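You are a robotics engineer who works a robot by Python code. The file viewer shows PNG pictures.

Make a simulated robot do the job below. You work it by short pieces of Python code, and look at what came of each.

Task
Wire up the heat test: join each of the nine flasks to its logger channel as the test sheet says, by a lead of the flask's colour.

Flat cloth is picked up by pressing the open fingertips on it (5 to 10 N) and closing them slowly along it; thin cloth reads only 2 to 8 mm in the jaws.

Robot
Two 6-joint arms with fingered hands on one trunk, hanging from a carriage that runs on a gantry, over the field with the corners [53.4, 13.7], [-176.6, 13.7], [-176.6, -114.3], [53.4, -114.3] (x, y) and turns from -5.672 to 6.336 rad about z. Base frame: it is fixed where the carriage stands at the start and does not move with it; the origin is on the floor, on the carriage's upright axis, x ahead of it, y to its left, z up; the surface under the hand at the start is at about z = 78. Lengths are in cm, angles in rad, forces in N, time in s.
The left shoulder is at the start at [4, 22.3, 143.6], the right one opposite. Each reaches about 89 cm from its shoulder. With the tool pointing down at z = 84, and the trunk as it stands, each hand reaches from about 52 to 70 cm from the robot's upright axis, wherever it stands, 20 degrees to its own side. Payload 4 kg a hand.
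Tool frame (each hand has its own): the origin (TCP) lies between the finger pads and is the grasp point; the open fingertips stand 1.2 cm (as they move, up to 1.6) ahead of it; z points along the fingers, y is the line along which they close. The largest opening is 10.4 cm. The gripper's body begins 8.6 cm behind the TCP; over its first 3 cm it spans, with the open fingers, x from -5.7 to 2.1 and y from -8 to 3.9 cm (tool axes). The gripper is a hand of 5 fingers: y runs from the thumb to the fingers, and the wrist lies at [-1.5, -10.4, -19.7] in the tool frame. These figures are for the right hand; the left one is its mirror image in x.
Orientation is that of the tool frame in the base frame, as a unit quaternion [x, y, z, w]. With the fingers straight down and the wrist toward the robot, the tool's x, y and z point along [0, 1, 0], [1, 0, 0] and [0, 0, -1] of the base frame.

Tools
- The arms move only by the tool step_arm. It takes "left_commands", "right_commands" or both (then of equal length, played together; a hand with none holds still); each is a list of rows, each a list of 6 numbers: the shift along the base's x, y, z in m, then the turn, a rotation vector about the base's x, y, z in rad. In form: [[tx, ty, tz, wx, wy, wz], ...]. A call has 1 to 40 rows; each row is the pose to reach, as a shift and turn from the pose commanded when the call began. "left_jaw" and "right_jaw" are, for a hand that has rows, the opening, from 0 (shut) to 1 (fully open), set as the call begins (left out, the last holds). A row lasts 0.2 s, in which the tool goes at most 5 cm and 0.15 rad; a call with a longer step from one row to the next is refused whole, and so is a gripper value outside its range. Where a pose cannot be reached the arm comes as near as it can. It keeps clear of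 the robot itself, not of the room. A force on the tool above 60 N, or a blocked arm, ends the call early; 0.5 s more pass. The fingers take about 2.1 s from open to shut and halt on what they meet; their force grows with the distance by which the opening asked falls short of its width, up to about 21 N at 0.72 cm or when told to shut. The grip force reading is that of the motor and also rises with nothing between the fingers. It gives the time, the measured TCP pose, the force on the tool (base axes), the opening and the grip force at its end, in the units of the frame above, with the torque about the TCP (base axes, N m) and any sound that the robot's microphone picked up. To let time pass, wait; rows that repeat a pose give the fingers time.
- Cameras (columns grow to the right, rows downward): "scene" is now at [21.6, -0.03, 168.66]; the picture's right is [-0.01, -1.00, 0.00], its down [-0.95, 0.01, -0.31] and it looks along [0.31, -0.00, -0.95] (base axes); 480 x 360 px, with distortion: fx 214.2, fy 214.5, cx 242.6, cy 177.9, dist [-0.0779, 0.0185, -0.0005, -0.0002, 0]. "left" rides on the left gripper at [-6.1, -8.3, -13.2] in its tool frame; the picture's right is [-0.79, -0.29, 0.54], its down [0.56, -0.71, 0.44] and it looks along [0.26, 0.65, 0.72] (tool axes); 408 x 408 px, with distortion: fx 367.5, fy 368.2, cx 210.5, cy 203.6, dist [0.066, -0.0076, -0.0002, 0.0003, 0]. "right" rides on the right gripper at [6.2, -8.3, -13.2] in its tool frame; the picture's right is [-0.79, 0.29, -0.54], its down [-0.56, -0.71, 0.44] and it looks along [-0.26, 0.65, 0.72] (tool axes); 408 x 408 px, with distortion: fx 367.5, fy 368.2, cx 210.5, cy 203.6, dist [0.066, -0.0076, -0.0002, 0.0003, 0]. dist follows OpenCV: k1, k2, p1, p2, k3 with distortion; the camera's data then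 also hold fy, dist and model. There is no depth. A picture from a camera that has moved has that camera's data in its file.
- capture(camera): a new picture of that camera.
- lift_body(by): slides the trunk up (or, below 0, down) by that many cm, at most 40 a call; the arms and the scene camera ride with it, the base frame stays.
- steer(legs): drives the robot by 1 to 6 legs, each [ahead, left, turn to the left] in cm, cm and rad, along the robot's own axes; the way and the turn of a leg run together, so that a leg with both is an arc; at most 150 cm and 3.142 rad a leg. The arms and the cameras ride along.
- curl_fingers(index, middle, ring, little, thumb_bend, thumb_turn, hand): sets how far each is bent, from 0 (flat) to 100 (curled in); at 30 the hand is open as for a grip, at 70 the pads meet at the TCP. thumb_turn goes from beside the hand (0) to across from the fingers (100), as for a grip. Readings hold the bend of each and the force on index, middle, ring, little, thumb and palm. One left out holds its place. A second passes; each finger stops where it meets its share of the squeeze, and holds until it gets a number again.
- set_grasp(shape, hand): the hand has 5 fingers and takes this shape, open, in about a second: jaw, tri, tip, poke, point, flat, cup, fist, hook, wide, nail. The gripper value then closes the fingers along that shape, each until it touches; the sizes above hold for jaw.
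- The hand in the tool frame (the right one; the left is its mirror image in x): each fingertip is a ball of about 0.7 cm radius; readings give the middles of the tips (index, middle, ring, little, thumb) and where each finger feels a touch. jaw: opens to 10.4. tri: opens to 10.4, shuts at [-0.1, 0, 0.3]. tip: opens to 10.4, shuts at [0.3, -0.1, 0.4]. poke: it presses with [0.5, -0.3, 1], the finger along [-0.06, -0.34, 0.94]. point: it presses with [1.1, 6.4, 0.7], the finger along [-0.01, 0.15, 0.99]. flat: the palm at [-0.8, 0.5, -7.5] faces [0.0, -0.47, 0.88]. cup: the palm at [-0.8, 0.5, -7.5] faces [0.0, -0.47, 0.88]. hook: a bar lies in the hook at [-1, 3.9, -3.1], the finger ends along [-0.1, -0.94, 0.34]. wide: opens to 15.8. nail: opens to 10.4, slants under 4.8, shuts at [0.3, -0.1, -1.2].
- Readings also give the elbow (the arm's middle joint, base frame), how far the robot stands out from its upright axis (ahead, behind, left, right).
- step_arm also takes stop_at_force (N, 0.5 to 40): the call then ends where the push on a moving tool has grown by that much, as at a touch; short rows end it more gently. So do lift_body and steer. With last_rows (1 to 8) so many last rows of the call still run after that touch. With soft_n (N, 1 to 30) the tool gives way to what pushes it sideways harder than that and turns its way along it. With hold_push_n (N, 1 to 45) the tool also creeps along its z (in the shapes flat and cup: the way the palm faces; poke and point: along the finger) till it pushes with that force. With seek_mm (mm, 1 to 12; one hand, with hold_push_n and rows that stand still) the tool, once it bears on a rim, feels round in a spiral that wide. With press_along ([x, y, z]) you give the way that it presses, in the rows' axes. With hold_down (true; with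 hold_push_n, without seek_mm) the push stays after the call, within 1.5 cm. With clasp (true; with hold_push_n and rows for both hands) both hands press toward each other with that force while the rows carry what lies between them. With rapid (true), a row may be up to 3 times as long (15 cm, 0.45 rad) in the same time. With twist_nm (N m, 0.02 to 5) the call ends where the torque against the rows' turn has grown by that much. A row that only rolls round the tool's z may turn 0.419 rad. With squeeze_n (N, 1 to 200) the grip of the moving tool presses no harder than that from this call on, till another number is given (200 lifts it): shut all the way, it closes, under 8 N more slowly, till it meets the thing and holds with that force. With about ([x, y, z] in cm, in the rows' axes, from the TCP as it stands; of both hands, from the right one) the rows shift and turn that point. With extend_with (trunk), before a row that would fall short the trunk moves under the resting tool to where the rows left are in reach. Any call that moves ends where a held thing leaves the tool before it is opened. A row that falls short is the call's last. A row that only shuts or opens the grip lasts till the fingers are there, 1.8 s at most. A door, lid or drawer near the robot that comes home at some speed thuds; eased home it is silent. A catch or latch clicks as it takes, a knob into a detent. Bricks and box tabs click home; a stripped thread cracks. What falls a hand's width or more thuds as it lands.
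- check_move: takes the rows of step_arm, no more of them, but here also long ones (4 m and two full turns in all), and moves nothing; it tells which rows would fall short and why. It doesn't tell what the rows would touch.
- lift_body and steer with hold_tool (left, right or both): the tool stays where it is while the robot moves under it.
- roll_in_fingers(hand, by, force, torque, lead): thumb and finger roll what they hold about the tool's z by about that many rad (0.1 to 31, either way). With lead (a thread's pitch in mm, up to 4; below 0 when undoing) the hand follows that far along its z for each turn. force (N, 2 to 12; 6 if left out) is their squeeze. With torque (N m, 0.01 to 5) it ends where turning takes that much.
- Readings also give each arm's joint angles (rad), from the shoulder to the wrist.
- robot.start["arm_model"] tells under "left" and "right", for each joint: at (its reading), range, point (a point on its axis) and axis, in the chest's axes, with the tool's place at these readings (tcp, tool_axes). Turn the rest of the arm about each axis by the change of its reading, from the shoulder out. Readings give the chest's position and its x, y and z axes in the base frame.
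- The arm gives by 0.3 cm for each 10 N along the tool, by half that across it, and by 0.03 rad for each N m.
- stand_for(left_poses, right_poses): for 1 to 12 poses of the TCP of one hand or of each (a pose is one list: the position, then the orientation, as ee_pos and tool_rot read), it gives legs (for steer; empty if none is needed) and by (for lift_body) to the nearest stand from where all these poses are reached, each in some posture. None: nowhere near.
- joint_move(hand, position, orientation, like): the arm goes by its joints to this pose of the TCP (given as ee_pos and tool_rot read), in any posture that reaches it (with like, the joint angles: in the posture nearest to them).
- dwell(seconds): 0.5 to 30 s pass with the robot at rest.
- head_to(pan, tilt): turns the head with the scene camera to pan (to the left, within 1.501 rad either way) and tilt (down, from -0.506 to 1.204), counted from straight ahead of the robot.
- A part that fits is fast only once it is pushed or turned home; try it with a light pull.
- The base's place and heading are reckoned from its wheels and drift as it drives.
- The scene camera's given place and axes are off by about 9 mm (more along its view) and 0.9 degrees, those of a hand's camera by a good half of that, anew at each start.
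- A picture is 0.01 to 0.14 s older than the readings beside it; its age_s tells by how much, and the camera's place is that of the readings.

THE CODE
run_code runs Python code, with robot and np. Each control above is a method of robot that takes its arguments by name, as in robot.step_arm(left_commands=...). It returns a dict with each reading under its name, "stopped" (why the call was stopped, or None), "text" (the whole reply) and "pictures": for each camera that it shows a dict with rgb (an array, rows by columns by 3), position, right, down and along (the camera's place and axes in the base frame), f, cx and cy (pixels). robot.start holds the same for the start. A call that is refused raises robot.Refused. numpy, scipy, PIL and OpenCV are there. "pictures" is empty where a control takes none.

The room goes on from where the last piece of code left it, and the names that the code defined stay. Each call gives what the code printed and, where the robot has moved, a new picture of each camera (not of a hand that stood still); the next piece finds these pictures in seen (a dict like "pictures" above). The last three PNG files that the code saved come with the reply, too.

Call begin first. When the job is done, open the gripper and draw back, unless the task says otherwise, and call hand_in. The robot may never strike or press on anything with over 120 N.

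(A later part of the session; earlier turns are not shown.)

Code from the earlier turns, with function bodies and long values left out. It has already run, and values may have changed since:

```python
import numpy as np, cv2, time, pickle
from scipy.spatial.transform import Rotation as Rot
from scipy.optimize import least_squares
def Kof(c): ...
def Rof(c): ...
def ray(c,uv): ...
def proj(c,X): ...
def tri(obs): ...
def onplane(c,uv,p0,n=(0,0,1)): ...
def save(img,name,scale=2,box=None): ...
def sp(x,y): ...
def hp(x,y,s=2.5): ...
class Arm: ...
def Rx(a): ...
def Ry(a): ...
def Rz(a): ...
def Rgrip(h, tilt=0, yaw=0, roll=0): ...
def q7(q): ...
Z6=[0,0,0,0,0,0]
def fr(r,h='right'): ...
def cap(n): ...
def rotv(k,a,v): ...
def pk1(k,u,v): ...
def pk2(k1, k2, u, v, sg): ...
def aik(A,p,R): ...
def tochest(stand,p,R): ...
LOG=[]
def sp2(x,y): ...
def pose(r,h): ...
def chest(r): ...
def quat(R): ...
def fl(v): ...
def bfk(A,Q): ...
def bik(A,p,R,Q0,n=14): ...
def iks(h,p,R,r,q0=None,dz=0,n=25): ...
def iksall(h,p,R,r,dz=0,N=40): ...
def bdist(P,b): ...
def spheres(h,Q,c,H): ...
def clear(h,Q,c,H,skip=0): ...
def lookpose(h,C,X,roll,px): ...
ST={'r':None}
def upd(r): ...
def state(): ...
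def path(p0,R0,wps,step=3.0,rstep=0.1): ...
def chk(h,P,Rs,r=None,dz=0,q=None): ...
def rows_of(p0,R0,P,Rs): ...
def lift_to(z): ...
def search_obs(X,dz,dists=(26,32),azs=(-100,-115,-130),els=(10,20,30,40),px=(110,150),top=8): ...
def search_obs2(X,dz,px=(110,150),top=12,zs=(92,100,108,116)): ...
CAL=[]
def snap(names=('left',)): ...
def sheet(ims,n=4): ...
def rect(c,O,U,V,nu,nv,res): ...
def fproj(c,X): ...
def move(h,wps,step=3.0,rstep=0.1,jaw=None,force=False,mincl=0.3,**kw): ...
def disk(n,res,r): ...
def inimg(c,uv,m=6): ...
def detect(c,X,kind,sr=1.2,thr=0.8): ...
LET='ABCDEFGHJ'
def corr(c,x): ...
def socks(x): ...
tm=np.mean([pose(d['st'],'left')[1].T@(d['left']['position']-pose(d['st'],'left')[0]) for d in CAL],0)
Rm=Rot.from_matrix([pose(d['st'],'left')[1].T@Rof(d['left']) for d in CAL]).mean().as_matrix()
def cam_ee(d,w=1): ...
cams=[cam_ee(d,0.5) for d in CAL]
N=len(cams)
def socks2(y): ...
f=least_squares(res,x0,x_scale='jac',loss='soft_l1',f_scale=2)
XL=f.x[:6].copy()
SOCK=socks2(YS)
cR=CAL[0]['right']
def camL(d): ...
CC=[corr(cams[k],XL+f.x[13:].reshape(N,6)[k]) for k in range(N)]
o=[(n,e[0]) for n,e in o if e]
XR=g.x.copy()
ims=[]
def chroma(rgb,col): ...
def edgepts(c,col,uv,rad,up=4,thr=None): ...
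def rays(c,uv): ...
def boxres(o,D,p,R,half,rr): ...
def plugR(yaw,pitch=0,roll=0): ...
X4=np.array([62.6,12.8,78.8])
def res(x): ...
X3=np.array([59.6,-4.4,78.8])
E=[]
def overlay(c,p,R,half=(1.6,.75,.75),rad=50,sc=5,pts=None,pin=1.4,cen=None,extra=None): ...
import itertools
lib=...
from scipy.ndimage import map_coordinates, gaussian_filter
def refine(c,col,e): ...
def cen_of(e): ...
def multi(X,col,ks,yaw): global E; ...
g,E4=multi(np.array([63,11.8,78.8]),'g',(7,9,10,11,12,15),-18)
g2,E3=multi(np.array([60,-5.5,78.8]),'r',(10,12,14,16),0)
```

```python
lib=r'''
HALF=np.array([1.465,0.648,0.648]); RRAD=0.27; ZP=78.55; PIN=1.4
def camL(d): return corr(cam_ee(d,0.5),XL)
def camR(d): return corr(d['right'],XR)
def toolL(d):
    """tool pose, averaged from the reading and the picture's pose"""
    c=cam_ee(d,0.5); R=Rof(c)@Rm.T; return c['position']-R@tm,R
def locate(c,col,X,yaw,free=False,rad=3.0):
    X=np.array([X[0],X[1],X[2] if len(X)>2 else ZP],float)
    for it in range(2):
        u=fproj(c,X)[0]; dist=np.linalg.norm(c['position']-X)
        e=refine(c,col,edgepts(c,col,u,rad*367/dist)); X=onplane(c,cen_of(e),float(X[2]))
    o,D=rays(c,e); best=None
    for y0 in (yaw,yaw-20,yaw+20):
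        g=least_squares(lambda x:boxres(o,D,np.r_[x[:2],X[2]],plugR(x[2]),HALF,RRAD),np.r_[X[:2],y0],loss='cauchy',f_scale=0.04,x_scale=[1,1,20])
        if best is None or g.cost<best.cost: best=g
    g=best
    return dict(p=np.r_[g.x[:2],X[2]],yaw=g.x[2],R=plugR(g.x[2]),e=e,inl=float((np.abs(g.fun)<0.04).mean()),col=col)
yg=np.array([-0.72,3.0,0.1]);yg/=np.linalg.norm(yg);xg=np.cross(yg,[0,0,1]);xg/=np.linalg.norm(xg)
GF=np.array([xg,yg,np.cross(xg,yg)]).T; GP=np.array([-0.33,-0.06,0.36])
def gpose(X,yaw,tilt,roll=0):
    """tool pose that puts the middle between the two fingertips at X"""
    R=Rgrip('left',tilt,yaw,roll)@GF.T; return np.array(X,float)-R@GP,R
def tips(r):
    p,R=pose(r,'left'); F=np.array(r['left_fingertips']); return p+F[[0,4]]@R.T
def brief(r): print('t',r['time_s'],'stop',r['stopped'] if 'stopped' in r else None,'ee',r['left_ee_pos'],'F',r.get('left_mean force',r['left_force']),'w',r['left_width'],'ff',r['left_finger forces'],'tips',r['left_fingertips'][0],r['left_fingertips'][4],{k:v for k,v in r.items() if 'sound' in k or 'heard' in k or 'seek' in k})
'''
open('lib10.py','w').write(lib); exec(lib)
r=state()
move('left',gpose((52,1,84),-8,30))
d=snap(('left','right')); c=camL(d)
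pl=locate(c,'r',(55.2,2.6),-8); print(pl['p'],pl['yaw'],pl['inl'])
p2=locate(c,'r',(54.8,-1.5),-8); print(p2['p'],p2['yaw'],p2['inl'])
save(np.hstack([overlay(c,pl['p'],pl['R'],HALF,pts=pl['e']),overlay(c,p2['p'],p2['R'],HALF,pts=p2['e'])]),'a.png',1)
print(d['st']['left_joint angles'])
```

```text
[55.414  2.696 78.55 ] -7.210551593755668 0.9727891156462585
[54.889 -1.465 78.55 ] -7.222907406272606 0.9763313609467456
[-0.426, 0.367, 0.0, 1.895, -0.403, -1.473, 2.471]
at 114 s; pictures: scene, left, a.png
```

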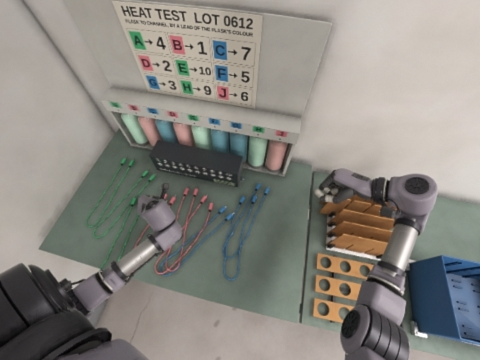

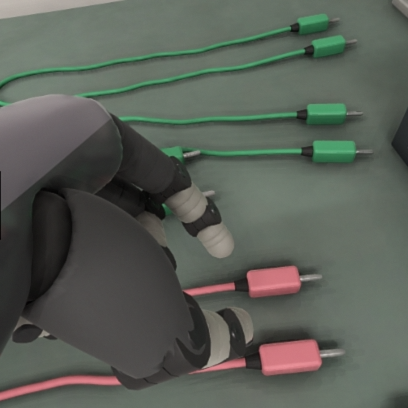

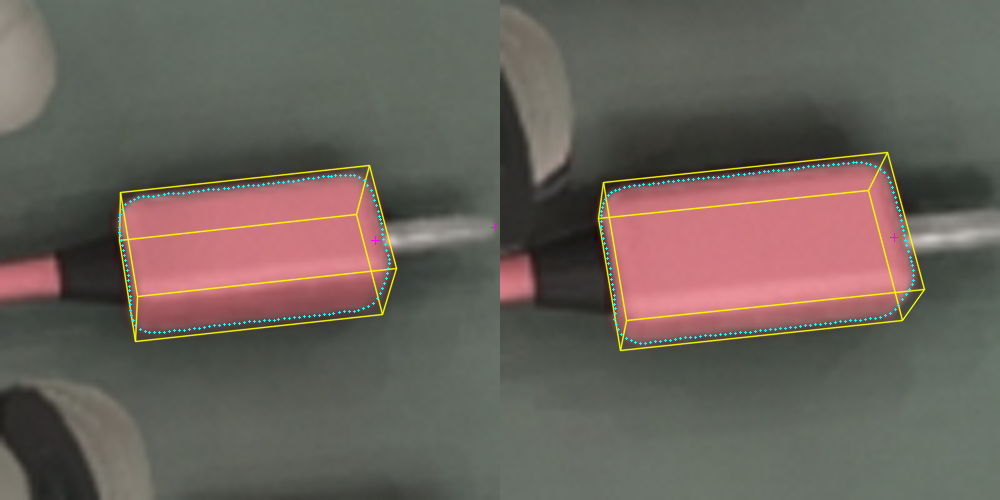

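```python
Xg=pl['p']-0.2*pl['R'][:,0]
move('left',gpose(Xg+[0,0,2.2],pl['yaw'],30))
r=state();brief(r);print(tips(r))
r=move('left',gpose(Xg+[0,0,-0.15],pl['yaw'],30),step=0.2,stop_at_force=2.5,mincl=-1)
brief(r);print(tips(r))
d=snap(('left','right'));print(d['st']['left_mean force'])
save(np.hstack([d['left']['rgb'],d['right']['rgb']]),'a.png',2)
```

```text
t 115.7 stop None ee [54.61, 2.5, 81.04] F [0.25, -0.27, -0.37] w 2.56 ff [0.0, 0.0, 0.0, 0.1, 0.0, 0.0] tips [-0.73, 1.9, 0.38] [0.0, -2.18, 0.3] {}
[[55.256  4.463 80.907]
 [54.957  0.328 80.968]]
STOPPED stopped in row 12 (left hand): the force on the tool changed by as much as was asked; the commanded pose now lies on the row's line, as far along as the tool got
t 118.7 stop stopped in row 12 (left hand): the force on the tool changed by as much as was asked; the commanded pose now lies on the row's line, as far along as the tool got ee [54.78, 2.8, 79.11] F [-0.4, -0.1, -0.3] w 2.61 ff [0.4, 0.1, 0.0, 0.0, 0.2, 0.0] tips [-0.73, 1.9, 0.38] [0.0, -2.18, 0.3] {}
[[55.413  4.766 78.965]
 [55.142  0.63  79.051]]
[0.23, -0.41, 0.49]
at 119 s; pictures: scene, left, a.png
```

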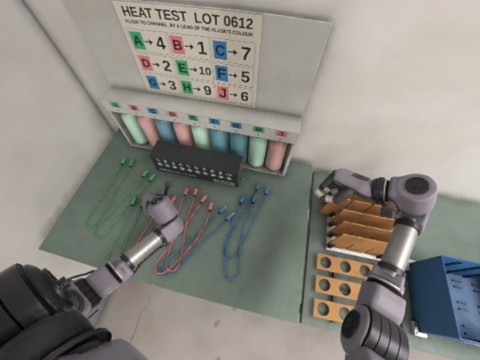

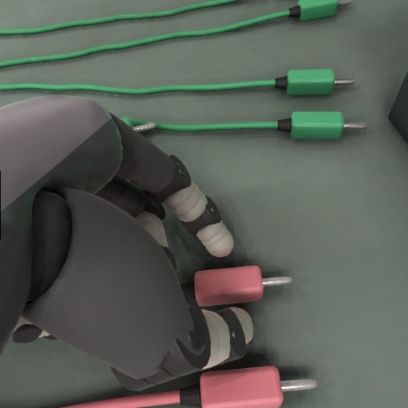

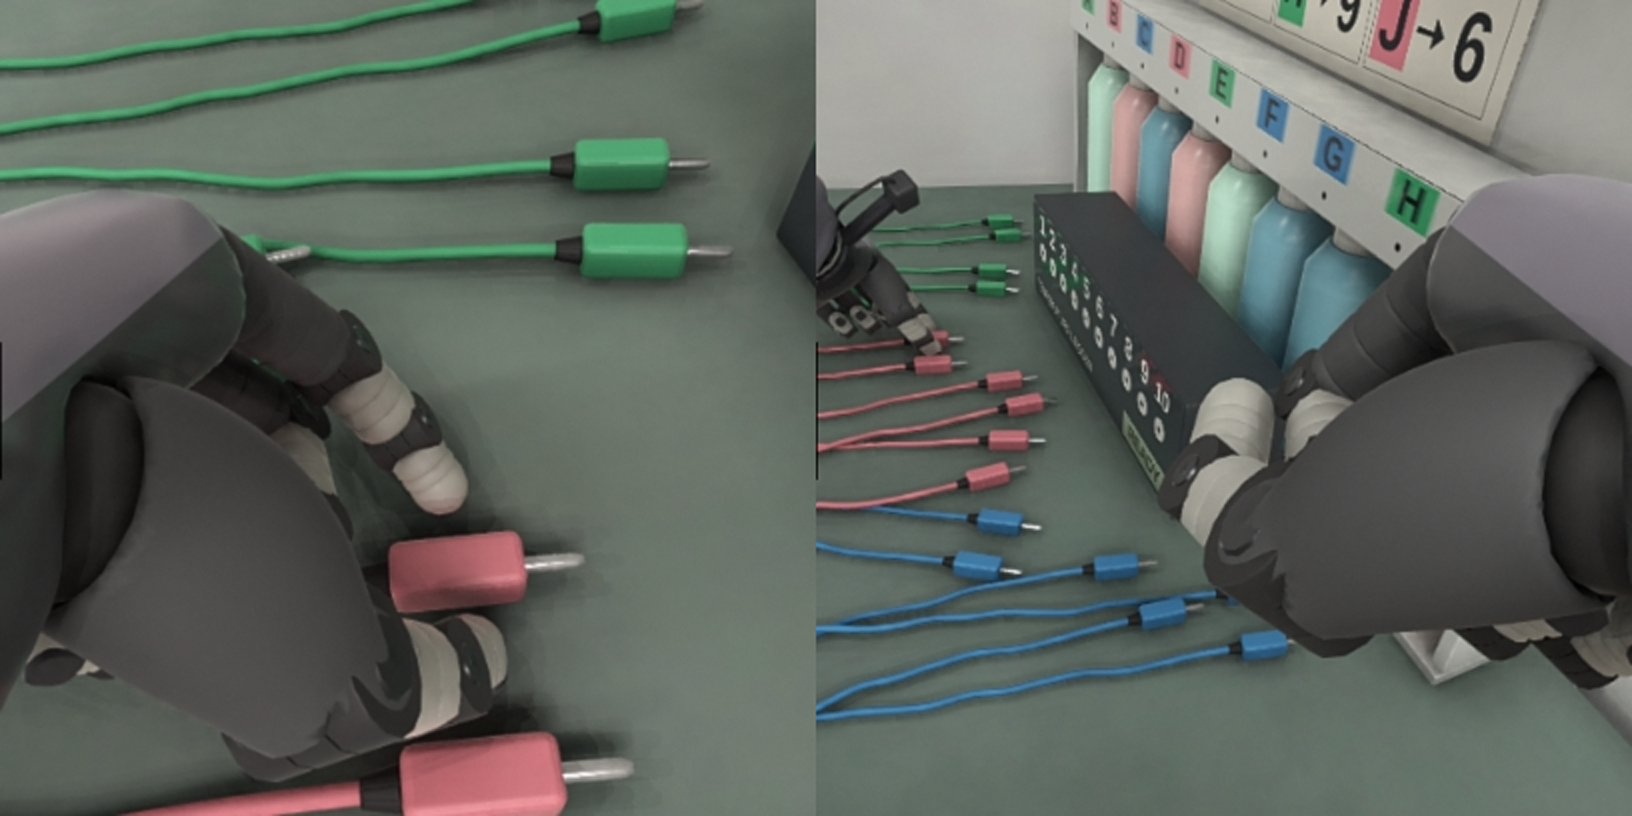

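```python
r=upd(robot.step_arm(left_commands=[[0,0,-0.001,0,0,0]]*2));brief(r);print(tips(r))
r=upd(robot.step_arm(left_commands=[Z6]*6,left_jaw=0,squeeze_n=15));brief(r);print(tips(r));print(r['text'])
d=snap(('left',));c=camL(d)
save(overlay(c,pl['p'],pl['R'],HALF,rad=80),'a.png',1)
```

```text
t 119.6 stop None ee [54.79, 2.81, 79.1] F [-0.7, -0.5, 2.4] w 2.73 ff [1.0, 0.1, 0.1, 0.0, 1.2, 0.1] tips [-0.74, 1.8, 0.44] [0.0, -2.18, 0.3] {}
[[55.475  4.675 78.918]
 [55.148  0.64  79.04 ]]
t 121.3 stop None ee [55.02, 2.82, 79.06] F [0.09, -0.99, 3.44] w 0.88 ff [12.5, 0.1, 0.0, 0.1, 16.2, 0.1] tips [-0.55, 0.97, 0.39] [0.06, -1.17, 0.37] {}
[[55.597  3.839 78.903]
 [55.265  1.64  78.822]]
time_s: 121.3
left_ee_pos: [55.02, 2.82, 79.06]
left_tool_rot: [-0.058, 0.964, -0.034, 0.259]
left_force: [1.5, -1.0, 4.2]
left_mean force: [0.09, -0.99, 3.44]
left_ft_torque: [-0.09, -0.03, 0.03]
left_width: 0.88
left_finger_force: 15.1
left_shape: tip
left_bend: [70.0, 96.0, 98.0, 99.0, 66.0, 100.0]
left_finger forces: [12.5, 0.1, 0.0, 0.1, 16.2, 0.1]
left_fingertips: [[-0.55, 0.97, 0.39], [0.93, -0.38, -5.14], [2.59, -0.67, -6.0], [4.2, -1.05, -6.47], [0.06, -1.17, 0.37]]
left_touch: [[-0.41, 0.46, 0.22], -, -, -, [0.13, -0.9, 0.44]]
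left_joint angles: [-0.33, 0.37, 0.0, 1.653, -0.391, -1.323, 2.515]
left_elbow: [14.96, 1.0, 102.8]
right_ee_pos: [54.9, -52.66, 106.15]
right_tool_rot: [0.321, 0.905, 0.2, -0.195]
right_force: [-0.6, 1.0, -0.1]
right_mean force: [-0.17, 0.05, -0.06]
right_ft_torque: [0.02, 0.01, -0.01]
right_width: 0.01
right_finger_force: 0.1
right_shape: fist
right_bend: [100.0, 100.0, 100.0, 100.0, 86.0, 85.0]
right_finger forces: [0.1, 0.0, 0.1, 0.0, 0.1, 0.0]
right_fingertips: [[0.67, -0.65, -5.71], [-1.04, -0.65, -5.72], [-2.55, -0.97, -6.33], [-4.11, -1.07, -6.64], [1.98, 1.66, -1.9]]
right_joint angles: [0.817, -0.079, 0.0, 0.901, -2.171, 1.747, 2.243]
right_elbow: [23.99, -62.6, 112.85]
left joints allow a turn about the tool's z of: [1.92, -0.698]
trunk travel left (down, up): [-51.3, 28.7]
robot x, y, heading: [3.45, -32.16, -0.429]
stands out: [66.1, 9.8, 56.1, 28.3]
chest position: [3.91, -32.11, 134.06]
chest axes: [[0.9117, -0.4108, 0.0004], [0.4108, 0.9117, 0.0001], [-0.0004, 0.0, 1.0]]
head pan, tilt: [0.649, 1.049]
at 122 s; pictures: scene, left, a.png
```

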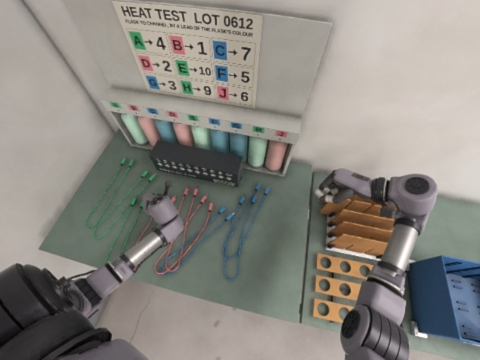

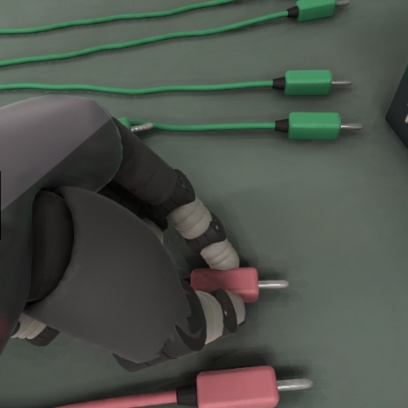

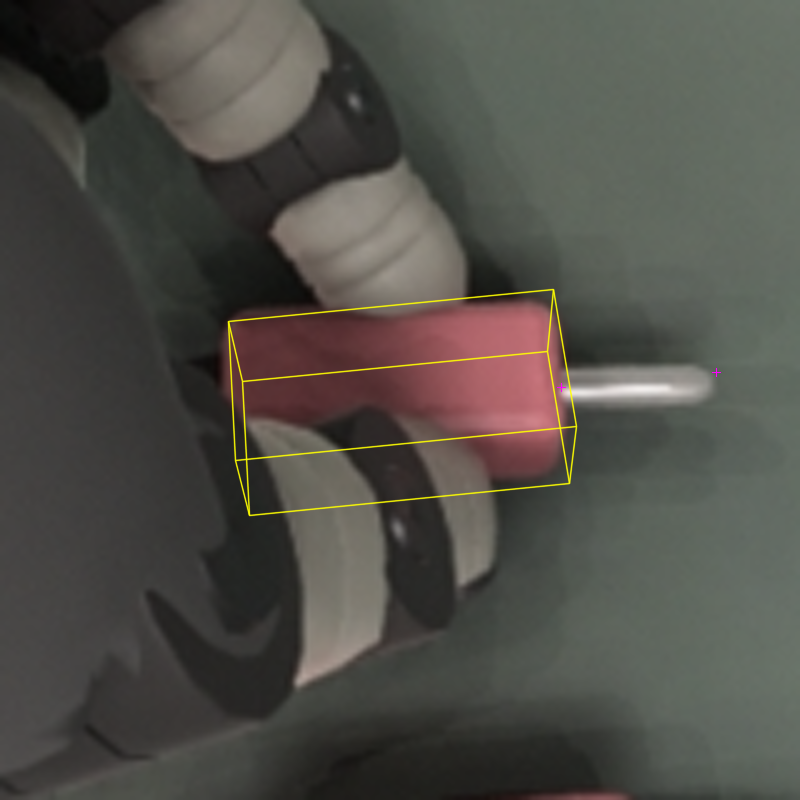

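```python
r=upd(robot.step_arm(left_commands=[[0,0,0.005*i,0,0,0] for i in range(1,5)]+[[0,0,0.02+0.01*i,0,0,0] for i in range(1,5)]));brief(r);print(r['left_touch'])
d=snap(('left','right'));c=camL(d);brief(d['st'])
p,R=toolL(d); cr=camR(d)
p0=pl['p']+[0,0,6]
save(np.hstack([overlay(c,p0,pl['R'],HALF,rad=70,sc=5),overlay(cr,p0,pl['R'],HALF,rad=35,sc=10)]),'a.png',1)
```

```text
t 123.8 stop None ee [54.65, 2.81, 84.94] F [0.4, -0.2, -0.4] w 0.82 ff [6.6, 0.0, 0.1, 0.0, 6.5, 0.0] tips [-0.58, 1.0, 0.33] [0.05, -1.29, 0.31] {}
[[-0.54, 0.52, 0.41], None, None, None, [-0.19, -0.75, 0.32]]
t 124.4 stop None ee [54.68, 2.8, 84.92] F [-0.12, 0.05, -0.15] w 0.82 ff [6.5, 0.0, 0.0, 0.1, 6.5, 0.0] tips [-0.58, 1.0, 0.33] [0.05, -1.29, 0.31] {}
at 124 s; pictures: scene, left, a.png
```

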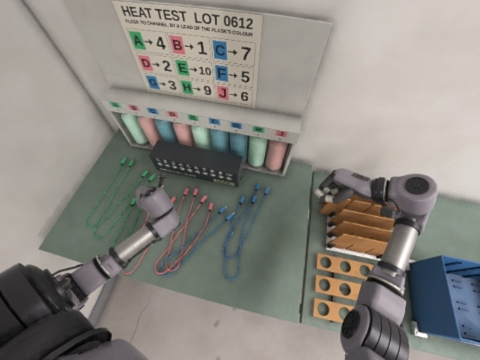

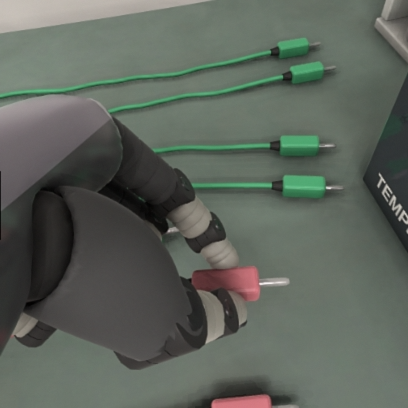

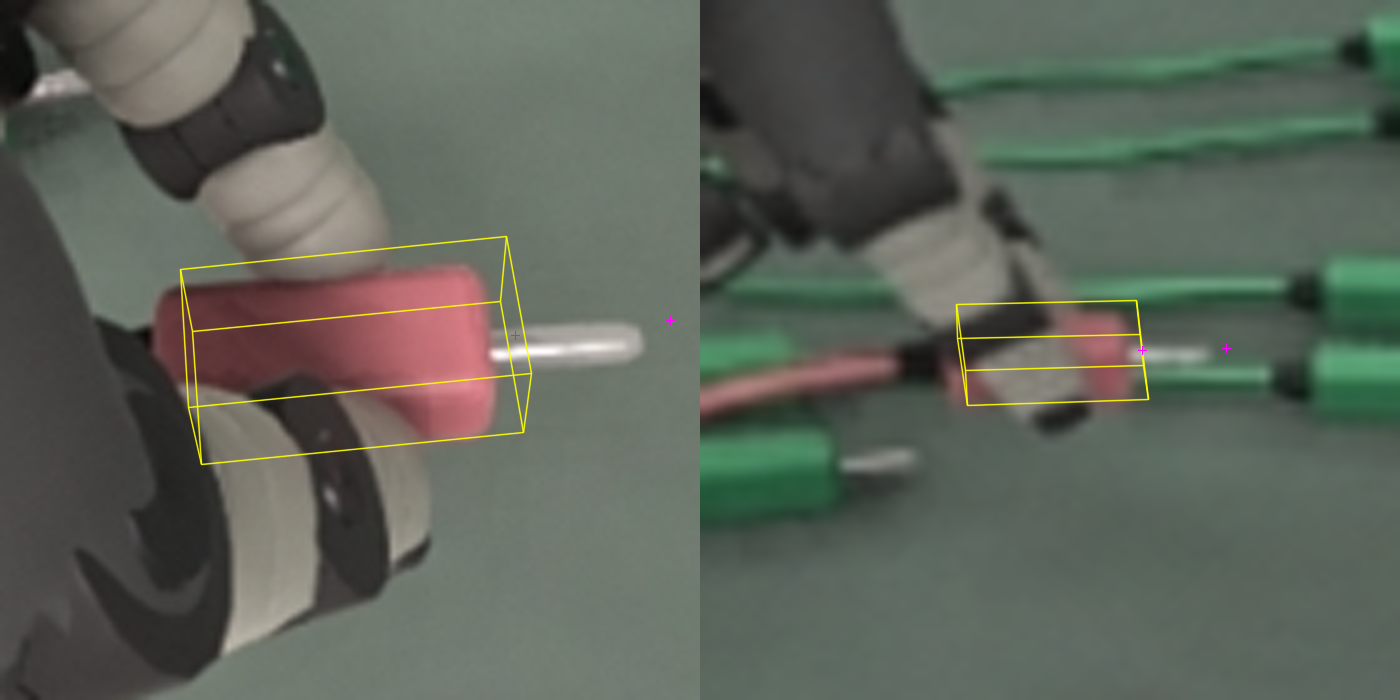

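```python
lib=r'''
def find_socks(c,sr=0.8,thr=0.9):
    o=[]
    for n,X in SOCK.items():
        if n in DONE: continue
        e=detect(c,X,'R' if n in LET else 'L',sr,thr)
        if e: o.append((n,e[0]))
    return o
DONE=set()
def pnp(c,o,sp=0.06,sr=0.0015,spx=0.1):
    if len(o)<1: return c,np.zeros(6),0
    P=np.array([SOCK[n] for n,_ in o]);U=np.array([u for _,u in o])
    g=least_squares(lambda x:np.r_[((fproj(corr(c,x),P)-U)/spx).ravel(),x/np.r_[[sp]*3,[sr]*3]],np.zeros(6),x_scale=[1]*3+[.02]*3,loss='soft_l1',f_scale=2)
    return corr(c,g.x),g.x,float(np.sqrt(np.mean(g.fun[:-6]**2))*spx)
def pinobs(c,p,R,segs=((0.3,0.7),(0.7,1.15)),W=0.5):
    a=R[:,0];out=[]; px=np.linalg.norm(p-c['position'])/367
    for t0,t1 in segs:
        X=p+a*(HALF[0]+(t0+t1)/2); v=X-c['position']; n=np.cross(v,a);n/=np.linalg.norm(n)
        s0=0; rin=0.17+1.3*px; rout=rin+max(0.12,1.2*px)
        for it in range(4):
            nv=2*int(rout/0.01)+1
            im=rect(c,X+n*s0,a,n,int((t1-t0)/0.02),nv,0.01).astype(float) if False else None
            s=np.linspace(-rout,rout,61); t=np.linspace(-(t1-t0)/2,(t1-t0)/2,12)
            uv=fproj(c,(X+(s0+s)[:,None,None]*n+t[None,:,None]*a).reshape(-1,3)).reshape(61,12,2).astype(np.float32)
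            pr=cv2.remap(c['rgb'].astype(np.float32),uv[...,0],uv[...,1],cv2.INTER_CUBIC).mean(1)
            bl,br=pr[s<-rin].mean(0),pr[s>rin].mean(0); w=np.clip((s+0.17)/0.34,0,1)[:,None]
            dv=pr-(bl*(1-w)+br*w); L=dv.mean(1); D=np.sqrt(L**2+16*((dv-L[:,None])**2).mean(1))
            lev=np.percentile(D[np.abs(s)<0.14],30) if px<0.08 else D.max()
            Dw=np.clip((D/(lev+1e-6)-0.25)/0.5,0,1)*(np.abs(s)<rin+0.05)
            s0+=(Dw*s).sum()/(Dw.sum()+1e-9)
        out.append(dict(t=(t0+t1)/2,uv=fproj(c,X+n*s0)[0],s=s0,lev=lev,asym=float(np.linalg.norm(bl-br)),wid=Dw.sum()*(s[1]-s[0])))
    return out
def good_pin(o): return o['lev']>12 and o['asym']<max(25,0.8*o['lev']) and 0.2<o['wid']<0.55
def handmask(c,e,col):
    """keep outline points whose outside is not the hand"""
    return e
def fit_plug(views,col,p0,R0,sp=(0.3,0.3,0.15),sa=(6,8,5),prior=None,verbose=False):
    """views: [(cam, use_body, use_pin)], pose priors along the plug's axes; angles roll,pitch,yaw in deg"""
    p,R=p0.copy(),R0.copy(); x=np.zeros(6); Es=[None]*len(views);Ps=[[] for v in views]
    def mk(x): return p0+R0@x[:3],R0@Rot.from_rotvec(np.radians(x[3:])).as_matrix()
    for it in range(4):
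        B=[];PP=[]
        for i,(c,ub,up) in enumerate(views):
            px=np.linalg.norm(p-c['position'])/367
            if ub:
                if Es[i] is None:
                    Xf=p+R[:,0]*(0.9 if px>0.08 else 0.5)
                    e=edgepts(c,col,fproj(c,Xf)[0],3.0/px); Es[i]=refine(c,col,e) if len(e)>8 else np.zeros((0,4))
                e=Es[i]
                if len(e):
                    o,D=rays(c,e); rs=boxres(o,D,p,R,HALF,RRAD)
                    lim=[0.45,0.2,0.1,0.07][it]+0.5*px
                    # outward direction must agree with the model's
                    e2=e.copy();e2[:,:2]+=e[:,2:4]; o2,D2=rays(c,e2); gd=(boxres(o2,D2,p,R,HALF,RRAD)-rs)/px
                    k=(np.abs(rs)<lim)&(gd>0.9)
                    if k.sum()>2: B.append((o,D[k],px,e[k],i))
            if up and it>0:
                Ps[i]=pinobs(c,p,R)
                for ob in Ps[i]:
                    if good_pin(ob): PP.append(ray(c,ob['uv'])+(px,ob['t']))
        def res(x):
            p,R=mk(x); out=[x/np.r_[sp,sa]]
            for o,D,px,_,_ in B: out.append(boxres(o,D,p,R,HALF,RRAD)/(1.0*px+0.01))
            for o,dd,px,t in PP:
                n=np.cross(dd,R[:,0]);n/=np.linalg.norm(n); out.append([(p-o)@n/(0.15*px+0.008)])
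            if prior: out.append(prior(p,R))
            return np.concatenate(out)
        g=least_squares(res,x,loss='cauchy' if it>0 else 'soft_l1',f_scale=1.5 if it>0 else 1,x_scale=[1,1,1,30,30,30]); x=g.x; p,R=mk(x)
    Cv=np.linalg.inv(g.jac.T@g.jac); L=HALF[0]+PIN; k=np.pi/180*L
    Jt=np.array([[1,0,0,0,0,0],[0,1,0,0,0,k],[0,0,1,0,-k,0]]); sd=np.sqrt(np.diag(Jt@Cv@Jt.T))
    used=[None]*len(views)
    for o,D,px,e,i in B: used[i]=e
    return dict(p=p,R=R,x=x,sd=sd,sda=np.sqrt(np.diag(Cv))[3:],pts=used,pins=Ps,tip=p+R[:,0]*L)
def ypr(R):
    a=R[:,0]; return np.array([np.degrees(np.arctan2(a[1],a[0])),np.degrees(np.arcsin(a[2])),np.degrees(np.arctan2(R[2,1],R[2,2]))])
def showfit(views,F,name='a.png'):
    ims=[]
    for i,(c,_,_) in enumerate(views):
        px=np.linalg.norm(F['p']-c['position'])/367; rad,sc=(60,4) if px<0.08 else (24,10)
        ex=np.array([onplane(c,o['uv'],F['p'],c['along']) for o in F['pins'][i] if good_pin(o)])
        ims.append(overlay(c,F['p'],F['R'],HALF,rad=rad,sc=sc,pts=F['pts'][i],cen=fproj(c,F['p']+F['R'][:,0])[0],extra=ex if len(ex) else None))
    if name: save(np.hstack(ims),name,1)
    return np.hstack(ims)
'''
open('lib11.py','w').write(lib); exec(lib)
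dT=LOG[-2]; cT=camL(dT)
F0=fit_plug([(cT,1,1)],'r',pl['p'],pl['R'],sp=(0.4,0.4,0.02),sa=(1,1,8))
print(F0['p'],ypr(F0['R']),F0['sd'],[(round(o['s'],3),round(o['lev']),round(o['asym']),round(o['wid'],2)) for o in F0['pins'][0]])
pT,RT=toolL(dT); inh=(RT.T@(F0['p']-pT),RT.T@F0['R']); print('in hand',inh[0],inh[1][:,0])
cr,xx,rms=pnp(camR(d),find_socks(camR(d),thr=0.8)); print(xx,rms)
p,R=toolL(d); V=[(camL(d),1,1),(cr,1,1)]
for vs in (V[:1],V):
    F=fit_plug(vs,'r',p+R@inh[0],R@inh[1])
    print(F['x'],ypr(F['R']),'tip',F['tip'],F['sd'],F['sda'],[[(round(o['s'],3),round(o['lev']),round(o['asym']),round(o['wid'],2)) for o in P_] for P_ in F['pins']])
save(np.hstack([showfit([(cT,1,1)],F0,None),showfit(V,F,None)]),'a.png',1)
```

```text
[55.376  2.767 78.56 ] [-10.415  -0.272   0.436] [0.011 0.028 0.054] [(np.float64(-0.01), 80, 31, np.float64(0.34)), (np.float64(0.001), 77, 26, np.float64(0.33))]
in hand [-0.065 -0.107  0.739] [-0.819 -0.272  0.506]
[ 0.003  0.002  0.008  0.    -0.    -0.   ] 0.045912561725958444
[ 0.045 -0.075  0.225  6.511 -1.778  1.321] [-9.19   1.348  7.012] tip [57.962  2.17  84.648] [0.015 0.079 0.194] [2.913 2.554 1.103] [[(np.float64(-0.011), 49, 3, np.float64(0.34)), (np.float64(0.002), 58, 1, np.float64(0.34))]]
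[ 0.048 -0.005  0.056  3.399  1.024  2.469] [-7.884 -1.439  3.951] tip [57.987  2.304 84.34 ] [0.015 0.034 0.072] [2.451 2.265 1.102] [[(np.float64(-0.012), 50, 3, np.float64(0.34)), (np.float64(0.001), 59, 1, np.float64(0.35))], [(np.float64(-0.005), 91, 26, np.float64(0.41)), (np.float64(0.058), 75, 26, np.float64(0.54))]]
at 124 s; pictures: a.png
```

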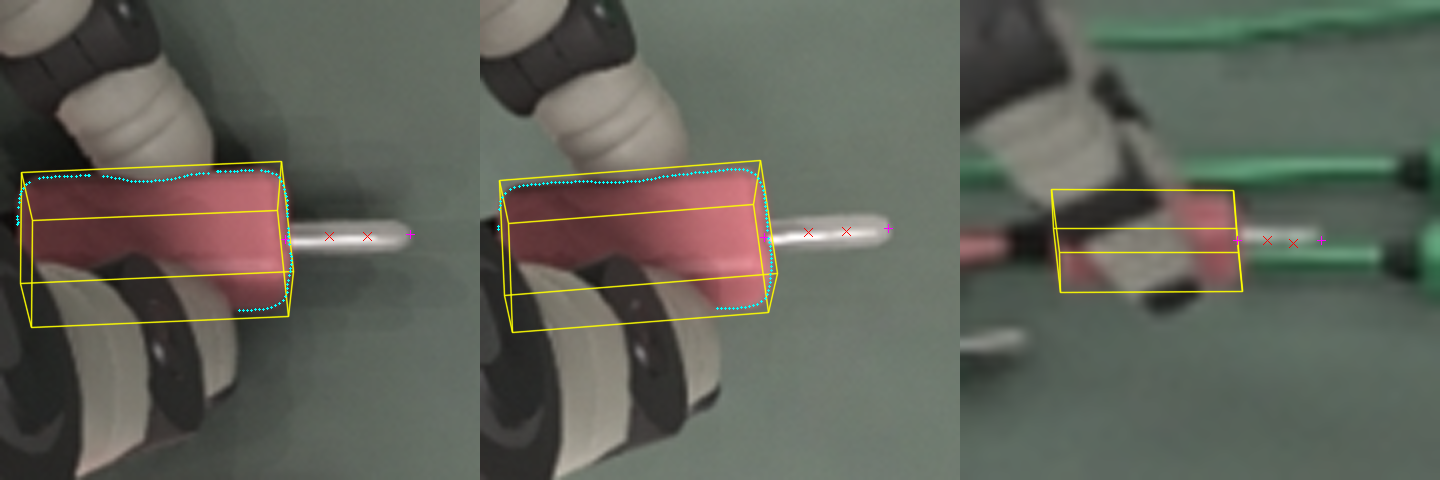

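```python
lib=r'''
AX=np.array([1.,0,0]); LT=HALF[0]+PIN
def rmin(a,b):
    v=np.cross(a,b);s=np.linalg.norm(v)
    return np.eye(3) if s<1e-9 else Rot.from_rotvec(v/s*np.arctan2(s,a@b)).as_matrix()
def aim(inh,Rnow,tip,axis=None,roll=None):
    axis=AX if axis is None else axis
    R=rmin(Rnow@inh[1][:,0],axis)@Rnow
    if roll is not None:
        y=R@GF[:,1]; R=Rot.from_rotvec(axis*np.radians(roll-np.degrees(np.arctan2(y[2],y[1])))).as_matrix()@R
    return np.array(tip,float)-R@(inh[0]+LT*inh[1][:,0]),R
def look(inh,col,sock=None,useR=True,name='a.png',sp=(0.3,0.2,0.15),sa=(5,5,5)):
    """pictures, camera poses from the sockets, plug pose; returns the new in-hand pose and the tool pose"""
    d=snap(('left','right')); c0=camL(d); oL=find_socks(c0); c,xx,rms=pnp(c0,oL)
    p,R=toolL(d); dR=Rof(c)@Rof(c0).T; p=c['position']+dR@(p-c0['position']); R=dR@R
    V=[(c,1,1)]
    pp=p+R@inh[0]
    cr=camR(d); oR=find_socks(cr,thr=0.8); cr,xr,rr=pnp(cr,oR,sp=0.1,sr=0.002,spx=0.15)
    if useR and inimg(cr,fproj(cr,pp)[0],12): V.append((cr,1,1))
    F=fit_plug(V,col,pp,R@inh[1],sp=sp,sa=sa)
    new=(R.T@(F['p']-p),R.T@F['R'])
    print('socks L',len(oL),round(rms,2),np.round(xx[:3],2),'R',len(oR),round(rr,2),'| change',np.round(F['x'],2),'ypr',np.round(ypr(F['R']),1),'sd',np.round(F['sd'],2),'pins',[[round(float(o['s']),2) if good_pin(o) else None for o in P_] for P_ in F['pins']],'ff',d['st']['left_finger forces'][0],d['st']['left_finger forces'][4],'F',d['st'].get('left_mean force'))
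    if sock: print('   tip - socket',np.round(F['tip']-SOCK[sock],3))
    if name: showfit(V,F,name)
    F['V']=V;F['tool']=(p,R);F['inh']=new;F['d']=d
    return F
def nudge(F,tip,axis=None,roll=None,step=1.0,**kw):
    """relative move that takes the measured pin tip to tip"""
    p,R=F['tool']; p1,R1=aim(F['inh'],R,tip,axis,roll); pm,Rm_=pose(ST['r'],'left')
    return move('left',(pm+p1-p,R1@R.T@Rm_),step=step,rstep=0.06,**kw)
'''
open('lib12.py','w').write(lib); exec(lib)
inh=(R.T@(F['p']+[0,0,0.08]-p),R.T@plugR(-8.5,0,3))
move('left',aim(inh,R,SOCK['1']+[-2.5,0,0],roll=0),step=1.5)
F=look(inh,'r','1')
```

```text
socks L 2 0.02 [-0.01  0.03  0.03] R 15 0.04 | change [ 0.01 -0.03  0.03 -0.32 -0.43  3.18] ypr [3.  0.5 2.5] sd [0.01 0.03 0.05] pins [[-0.06, -0.01], [0.01, 0.01]] ff 6.5 6.5 F [-0.12, -0.05, 0.09]
   tip - socket [-2.326  0.134  0.212]
at 127 s; pictures: scene, left, a.png
```

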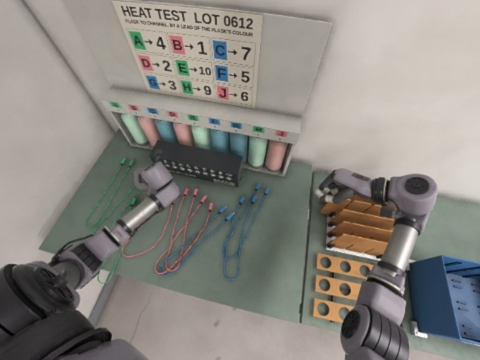

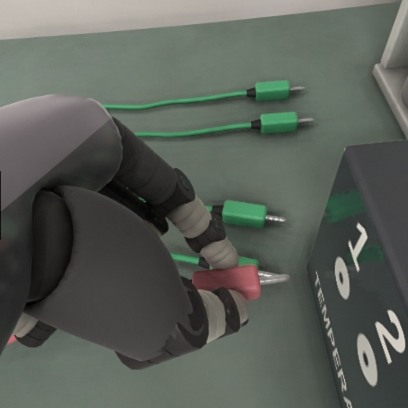

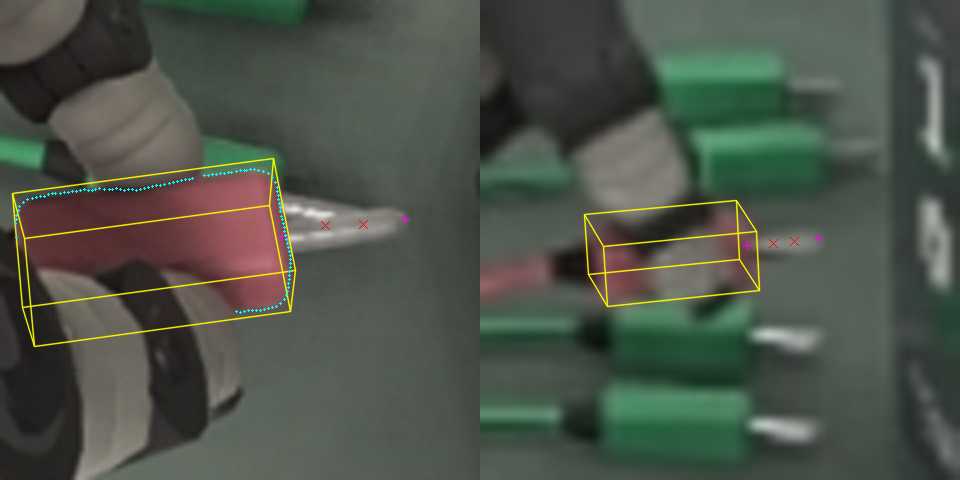

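```python
nudge(F,SOCK['1']+[-1.0,0,0])
F=look(F['inh'],'r','1')
```

```text
socks L 2 0.01 [-0.03  0.03 -0.03] R 17 0.05 | change [-0.    0.   -0.01  0.19  0.3  -0.16] ypr [ 0.1 -0.1  2.6] sd [0.01 0.03 0.05] pins [[-0.0, -0.01], [0.0, 0.01]] ff 6.6 6.5 F [-0.05, 0.14, 0.2]
   tip - socket [-0.922  0.05   0.025]
at 128 s; pictures: scene, left, a.png
```

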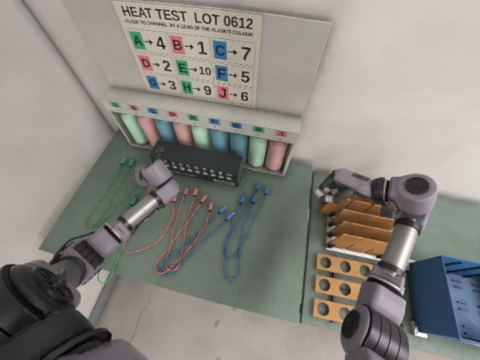

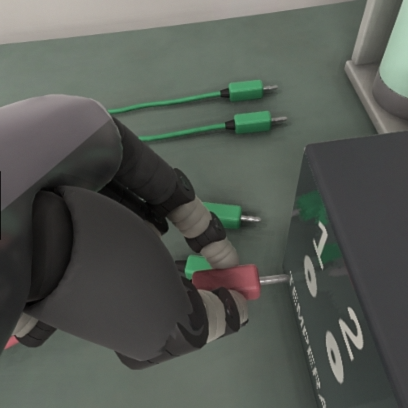

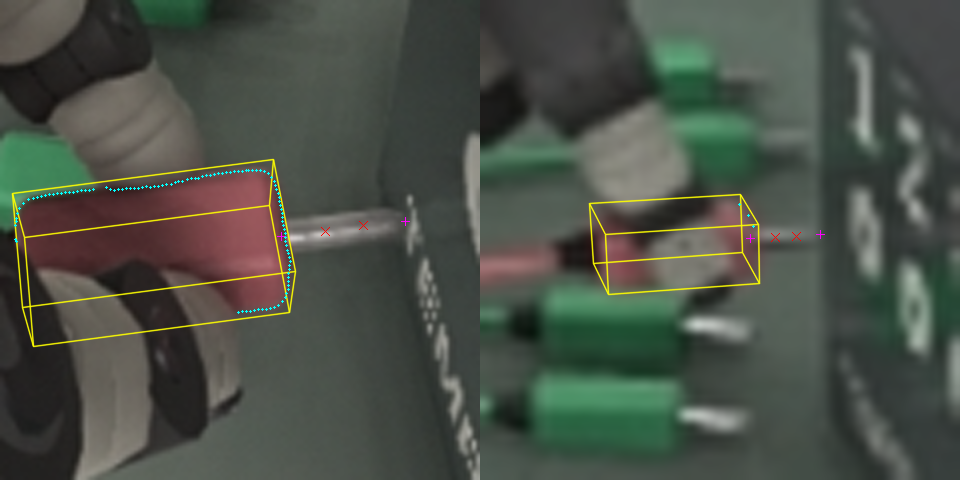

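```python
def rel(dx=0,dy=0,dz=0,n=1,hold=0,**kw):
    rows=[[dx/100*i/n,dy/100*i/n,dz/100*i/n,0,0,0] for i in range(1,n+1)]; rows+= [rows[-1]]*hold
    return upd(robot.step_arm(left_commands=rows,**kw))
KNOWN=set(state().keys())|{'left_touch','right_touch','left_mean force'}
def extra(r): return {k:v for k,v in r.items() if k not in KNOWN and 'allow' not in k}
x0=F['tip'][0]-SOCK['1'][0]; e0=np.array(ST['r']['left_ee_pos'])
r=rel(0.7,-0.05,-0.02,n=3,hold=2); print(x0+r['left_ee_pos'][0]-e0[0],r['left_mean force'])
for i in range(5):
    r=rel(0.2,n=1,hold=3); print(round(x0+r['left_ee_pos'][0]-e0[0],2),r['left_mean force'],r['left_finger forces'],extra(r))
    if np.linalg.norm(r['left_mean force'])>3: break
F2=look(F['inh'],'r','1')
```

```text
-0.5117922763908425 [-0.12, -0.24, 0.03]
-0.19 [0.02, 0.13, -0.03] [6.5, 0.1, 0.1, 0.0, 6.5, 0.1] {}
-0.08 [-0.01, 0.1, -0.06] [6.5, 0.0, 0.0, 0.1, 6.6, 0.0] {}
0.31 [-0.89, -0.08, 0.33] [6.6, 0.0, 0.1, 0.1, 6.6, 0.1] {}
0.24 [-1.83, 0.41, 0.04] [9.0, 0.0, 0.1, 0.0, 8.7, 0.1] {}
0.36 [-3.36, 0.48, 0.4] [13.2, 0.1, 0.0, 0.0, 12.7, 0.1] {}
socks L 1 0.0 [-0.01 -0.    0.  ] R 15 0.05 | change [-0.11  0.04  0.    0.32 -3.6  -3.08] ypr [-3.1  3.2  3. ] sd [0.01 0.03 0.07] pins [[-0.0, 0.0], [0.01, None]] ff 14.9 14.3 F [-2.9, 0.87, 0.19]
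   tip - socket [ 0.348 -0.032  0.046]
at 135 s; pictures: scene, left, a.png
```

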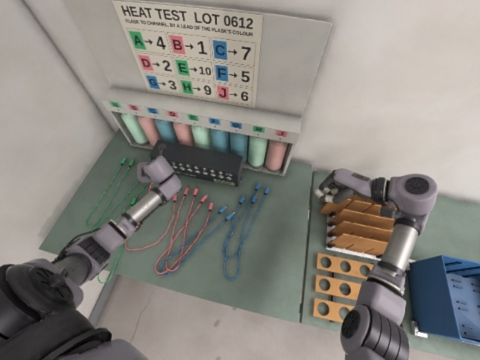

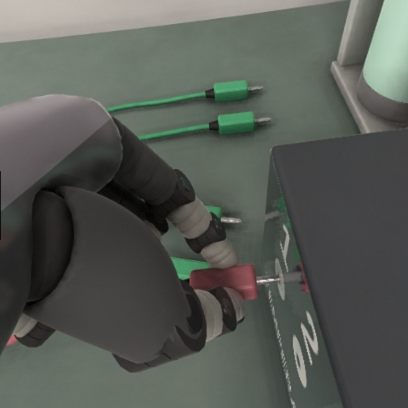

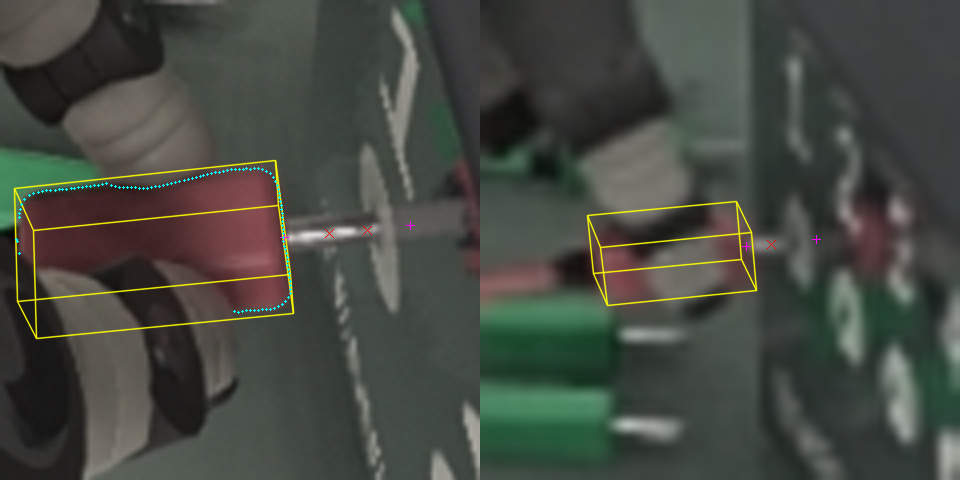

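```python
for i in range(9):
    r=rel(0.2,n=1,hold=3); print(round(x0+r['left_ee_pos'][0]-e0[0],2),r['left_mean force'],r['left_finger forces'],r['left_fingertips'][0],r['left_fingertips'][4],extra(r))
    if np.linalg.norm(r['left_mean force'])>9: break
F2=look(F2['inh'],'r','1',sp=(0.5,0.2,0.15))
```

```text
0.42 [-4.98, 0.84, 0.29] [15.1, 0.1, 0.0, 0.1, 14.4, 0.1] [-0.58, 1.0, 0.33] [-0.05, -1.15, 0.15] {}
0.51 [-7.78, 0.73, 0.69] [15.0, 0.0, 0.0, 0.1, 14.7, 0.0] [-0.58, 1.0, 0.33] [-0.05, -1.15, 0.15] {}
0.65 [-10.24, 0.51, 1.66] [14.9, 0.0, 0.1, 0.0, 15.4, 0.0] [-0.59, 0.88, 0.42] [-0.05, -1.15, 0.15] {}
socks L 1 0.0 [-0.   -0.02  0.01] R 16 0.05 | change [-0.07 -0.04  0.12  0.62 -1.1  -0.1 ] ypr [-3.1  4.   3.8] sd [0.01 0.04 0.1 ] pins [[0.01, -0.01], [-0.04, None]] ff 15.1 15.4 F [-10.55, 0.71, 1.48]
   tip - socket [ 0.452 -0.031  0.024]
at 139 s; pictures: scene, a.png
```

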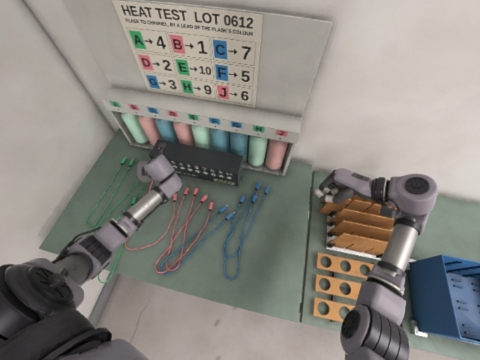

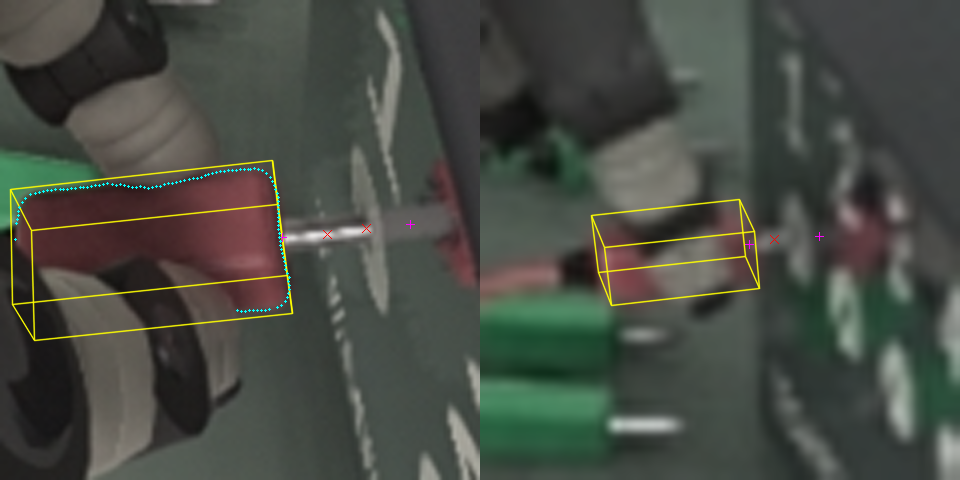

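```python
def pr(r): print(round(x0+r['left_ee_pos'][0]-e0[0],2),r['left_ee_pos'],r.get('left_mean force'),r['left_ft_torque'],r['left_finger forces'][0],r['left_finger forces'][4],extra(r))
r=rel(-0.3,0,0,n=1,hold=3);pr(r)
r=rel(0,-0.08,0.15,n=1,hold=3);pr(r)
for i in range(4):
    r=rel(0.2,n=1,hold=3); pr(r)
    if np.linalg.norm(r['left_mean force'])>12: break
F2=look(F2['inh'],'r','1',sp=(0.5,0.2,0.15))
```

```text
0.59 [64.74, 8.2, 84.28] [-7.41, 0.7, 1.62] [-0.02, -0.02, 0.0] 15.3 15.1 {}
0.61 [64.76, 8.11, 84.52] [-3.69, 0.58, 0.28] [0.0, 0.0, 0.02] 15.1 14.6 {}
0.63 [64.78, 8.14, 84.52] [-5.21, 0.52, 0.92] [-0.01, 0.0, 0.0] 14.9 15.0 {}
0.79 [64.94, 8.02, 84.42] [-10.66, 0.16, 2.37] [-0.03, 0.01, -0.02] 15.4 15.6 {}
0.76 [64.91, 8.15, 84.51] [-12.92, -0.31, 2.98] [-0.03, -0.03, 0.04] 15.2 15.9 {}
socks L 1 0.0 [ 0.01  0.02 -0.01] R 17 0.05 | change [ 0.02 -0.02 -0.02  0.52 -0.42  0.96] ypr [-2.2  4.5  4.1] sd [0.01 0.06 0.15] pins [[0.01, -0.01], [None, None]] ff 15.1 15.9 F [-13.05, -0.29, 3.02]
   tip - socket [ 0.736 -0.118  0.269]
at 144 s; pictures: scene, a.png
```

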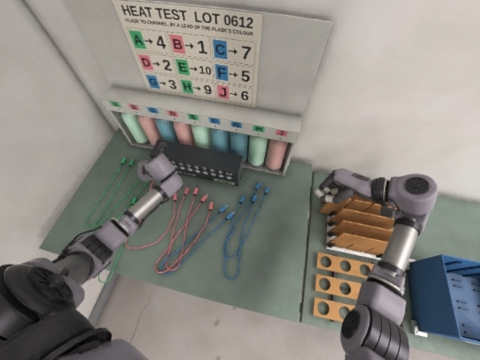

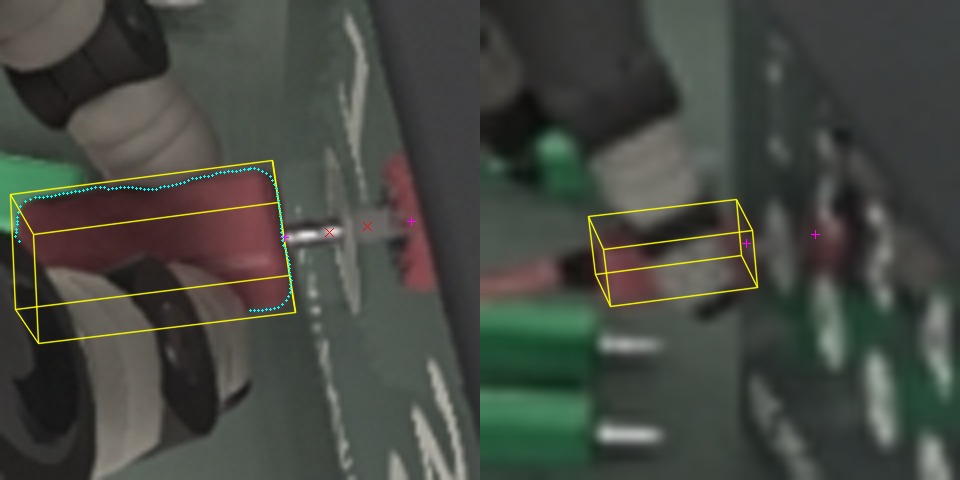

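```python
r=rel(0,0,0.12,n=1,hold=3);pr(r)
for i in range(6):
    r=rel(0.15,0,0.03,n=1,hold=3); pr(r)
    if np.linalg.norm(r['left_mean force'])>17: break
F2=look(F2['inh'],'r','1',sp=(0.5,0.2,0.15))
```

```text
1.04 [65.19, 8.04, 84.53] [-10.28, -0.03, 1.62] [-0.02, -0.01, 0.04] 15.1 15.5 {}
1.02 [65.17, 8.05, 84.49] [-11.97, 0.0, 1.8] [0.03, 0.01, 0.06] 15.1 15.8 {}
1.14 [65.29, 8.09, 84.47] [-12.01, 0.28, 0.61] [0.01, -0.02, 0.04] 16.3 16.7 {}
1.39 [65.54, 8.1, 84.64] [-8.91, 0.34, -0.04] [0.0, 0.0, -0.01] 16.2 16.2 {'heard': 'snap'}
1.43 [65.58, 8.11, 84.64] [-10.46, -0.12, 0.71] [-0.01, 0.03, 0.02] 16.1 16.4 {}
1.57 [65.72, 8.11, 84.55] [-12.39, -0.49, 1.13] [-0.01, 0.04, 0.03] 15.3 16.2 {}
1.6 [65.75, 8.07, 84.57] [-14.61, 0.11, 0.02] [0.04, 0.03, 0.02] 15.7 15.7 {}
socks L 0 0 [0. 0. 0.] R 15 0.07 | change [ 0.41 -1.07  2.56  0.69  0.37 -0.32] ypr [-2.5  3.8  4.9] sd [0.02 0.12 0.29] pins [[None, None], [None, None]] ff 15.7 15.8 F [-14.67, 0.15, 0.12]
   tip - socket [ 1.624 -1.399  2.863]
at 150 s; pictures: scene, left, a.png
```

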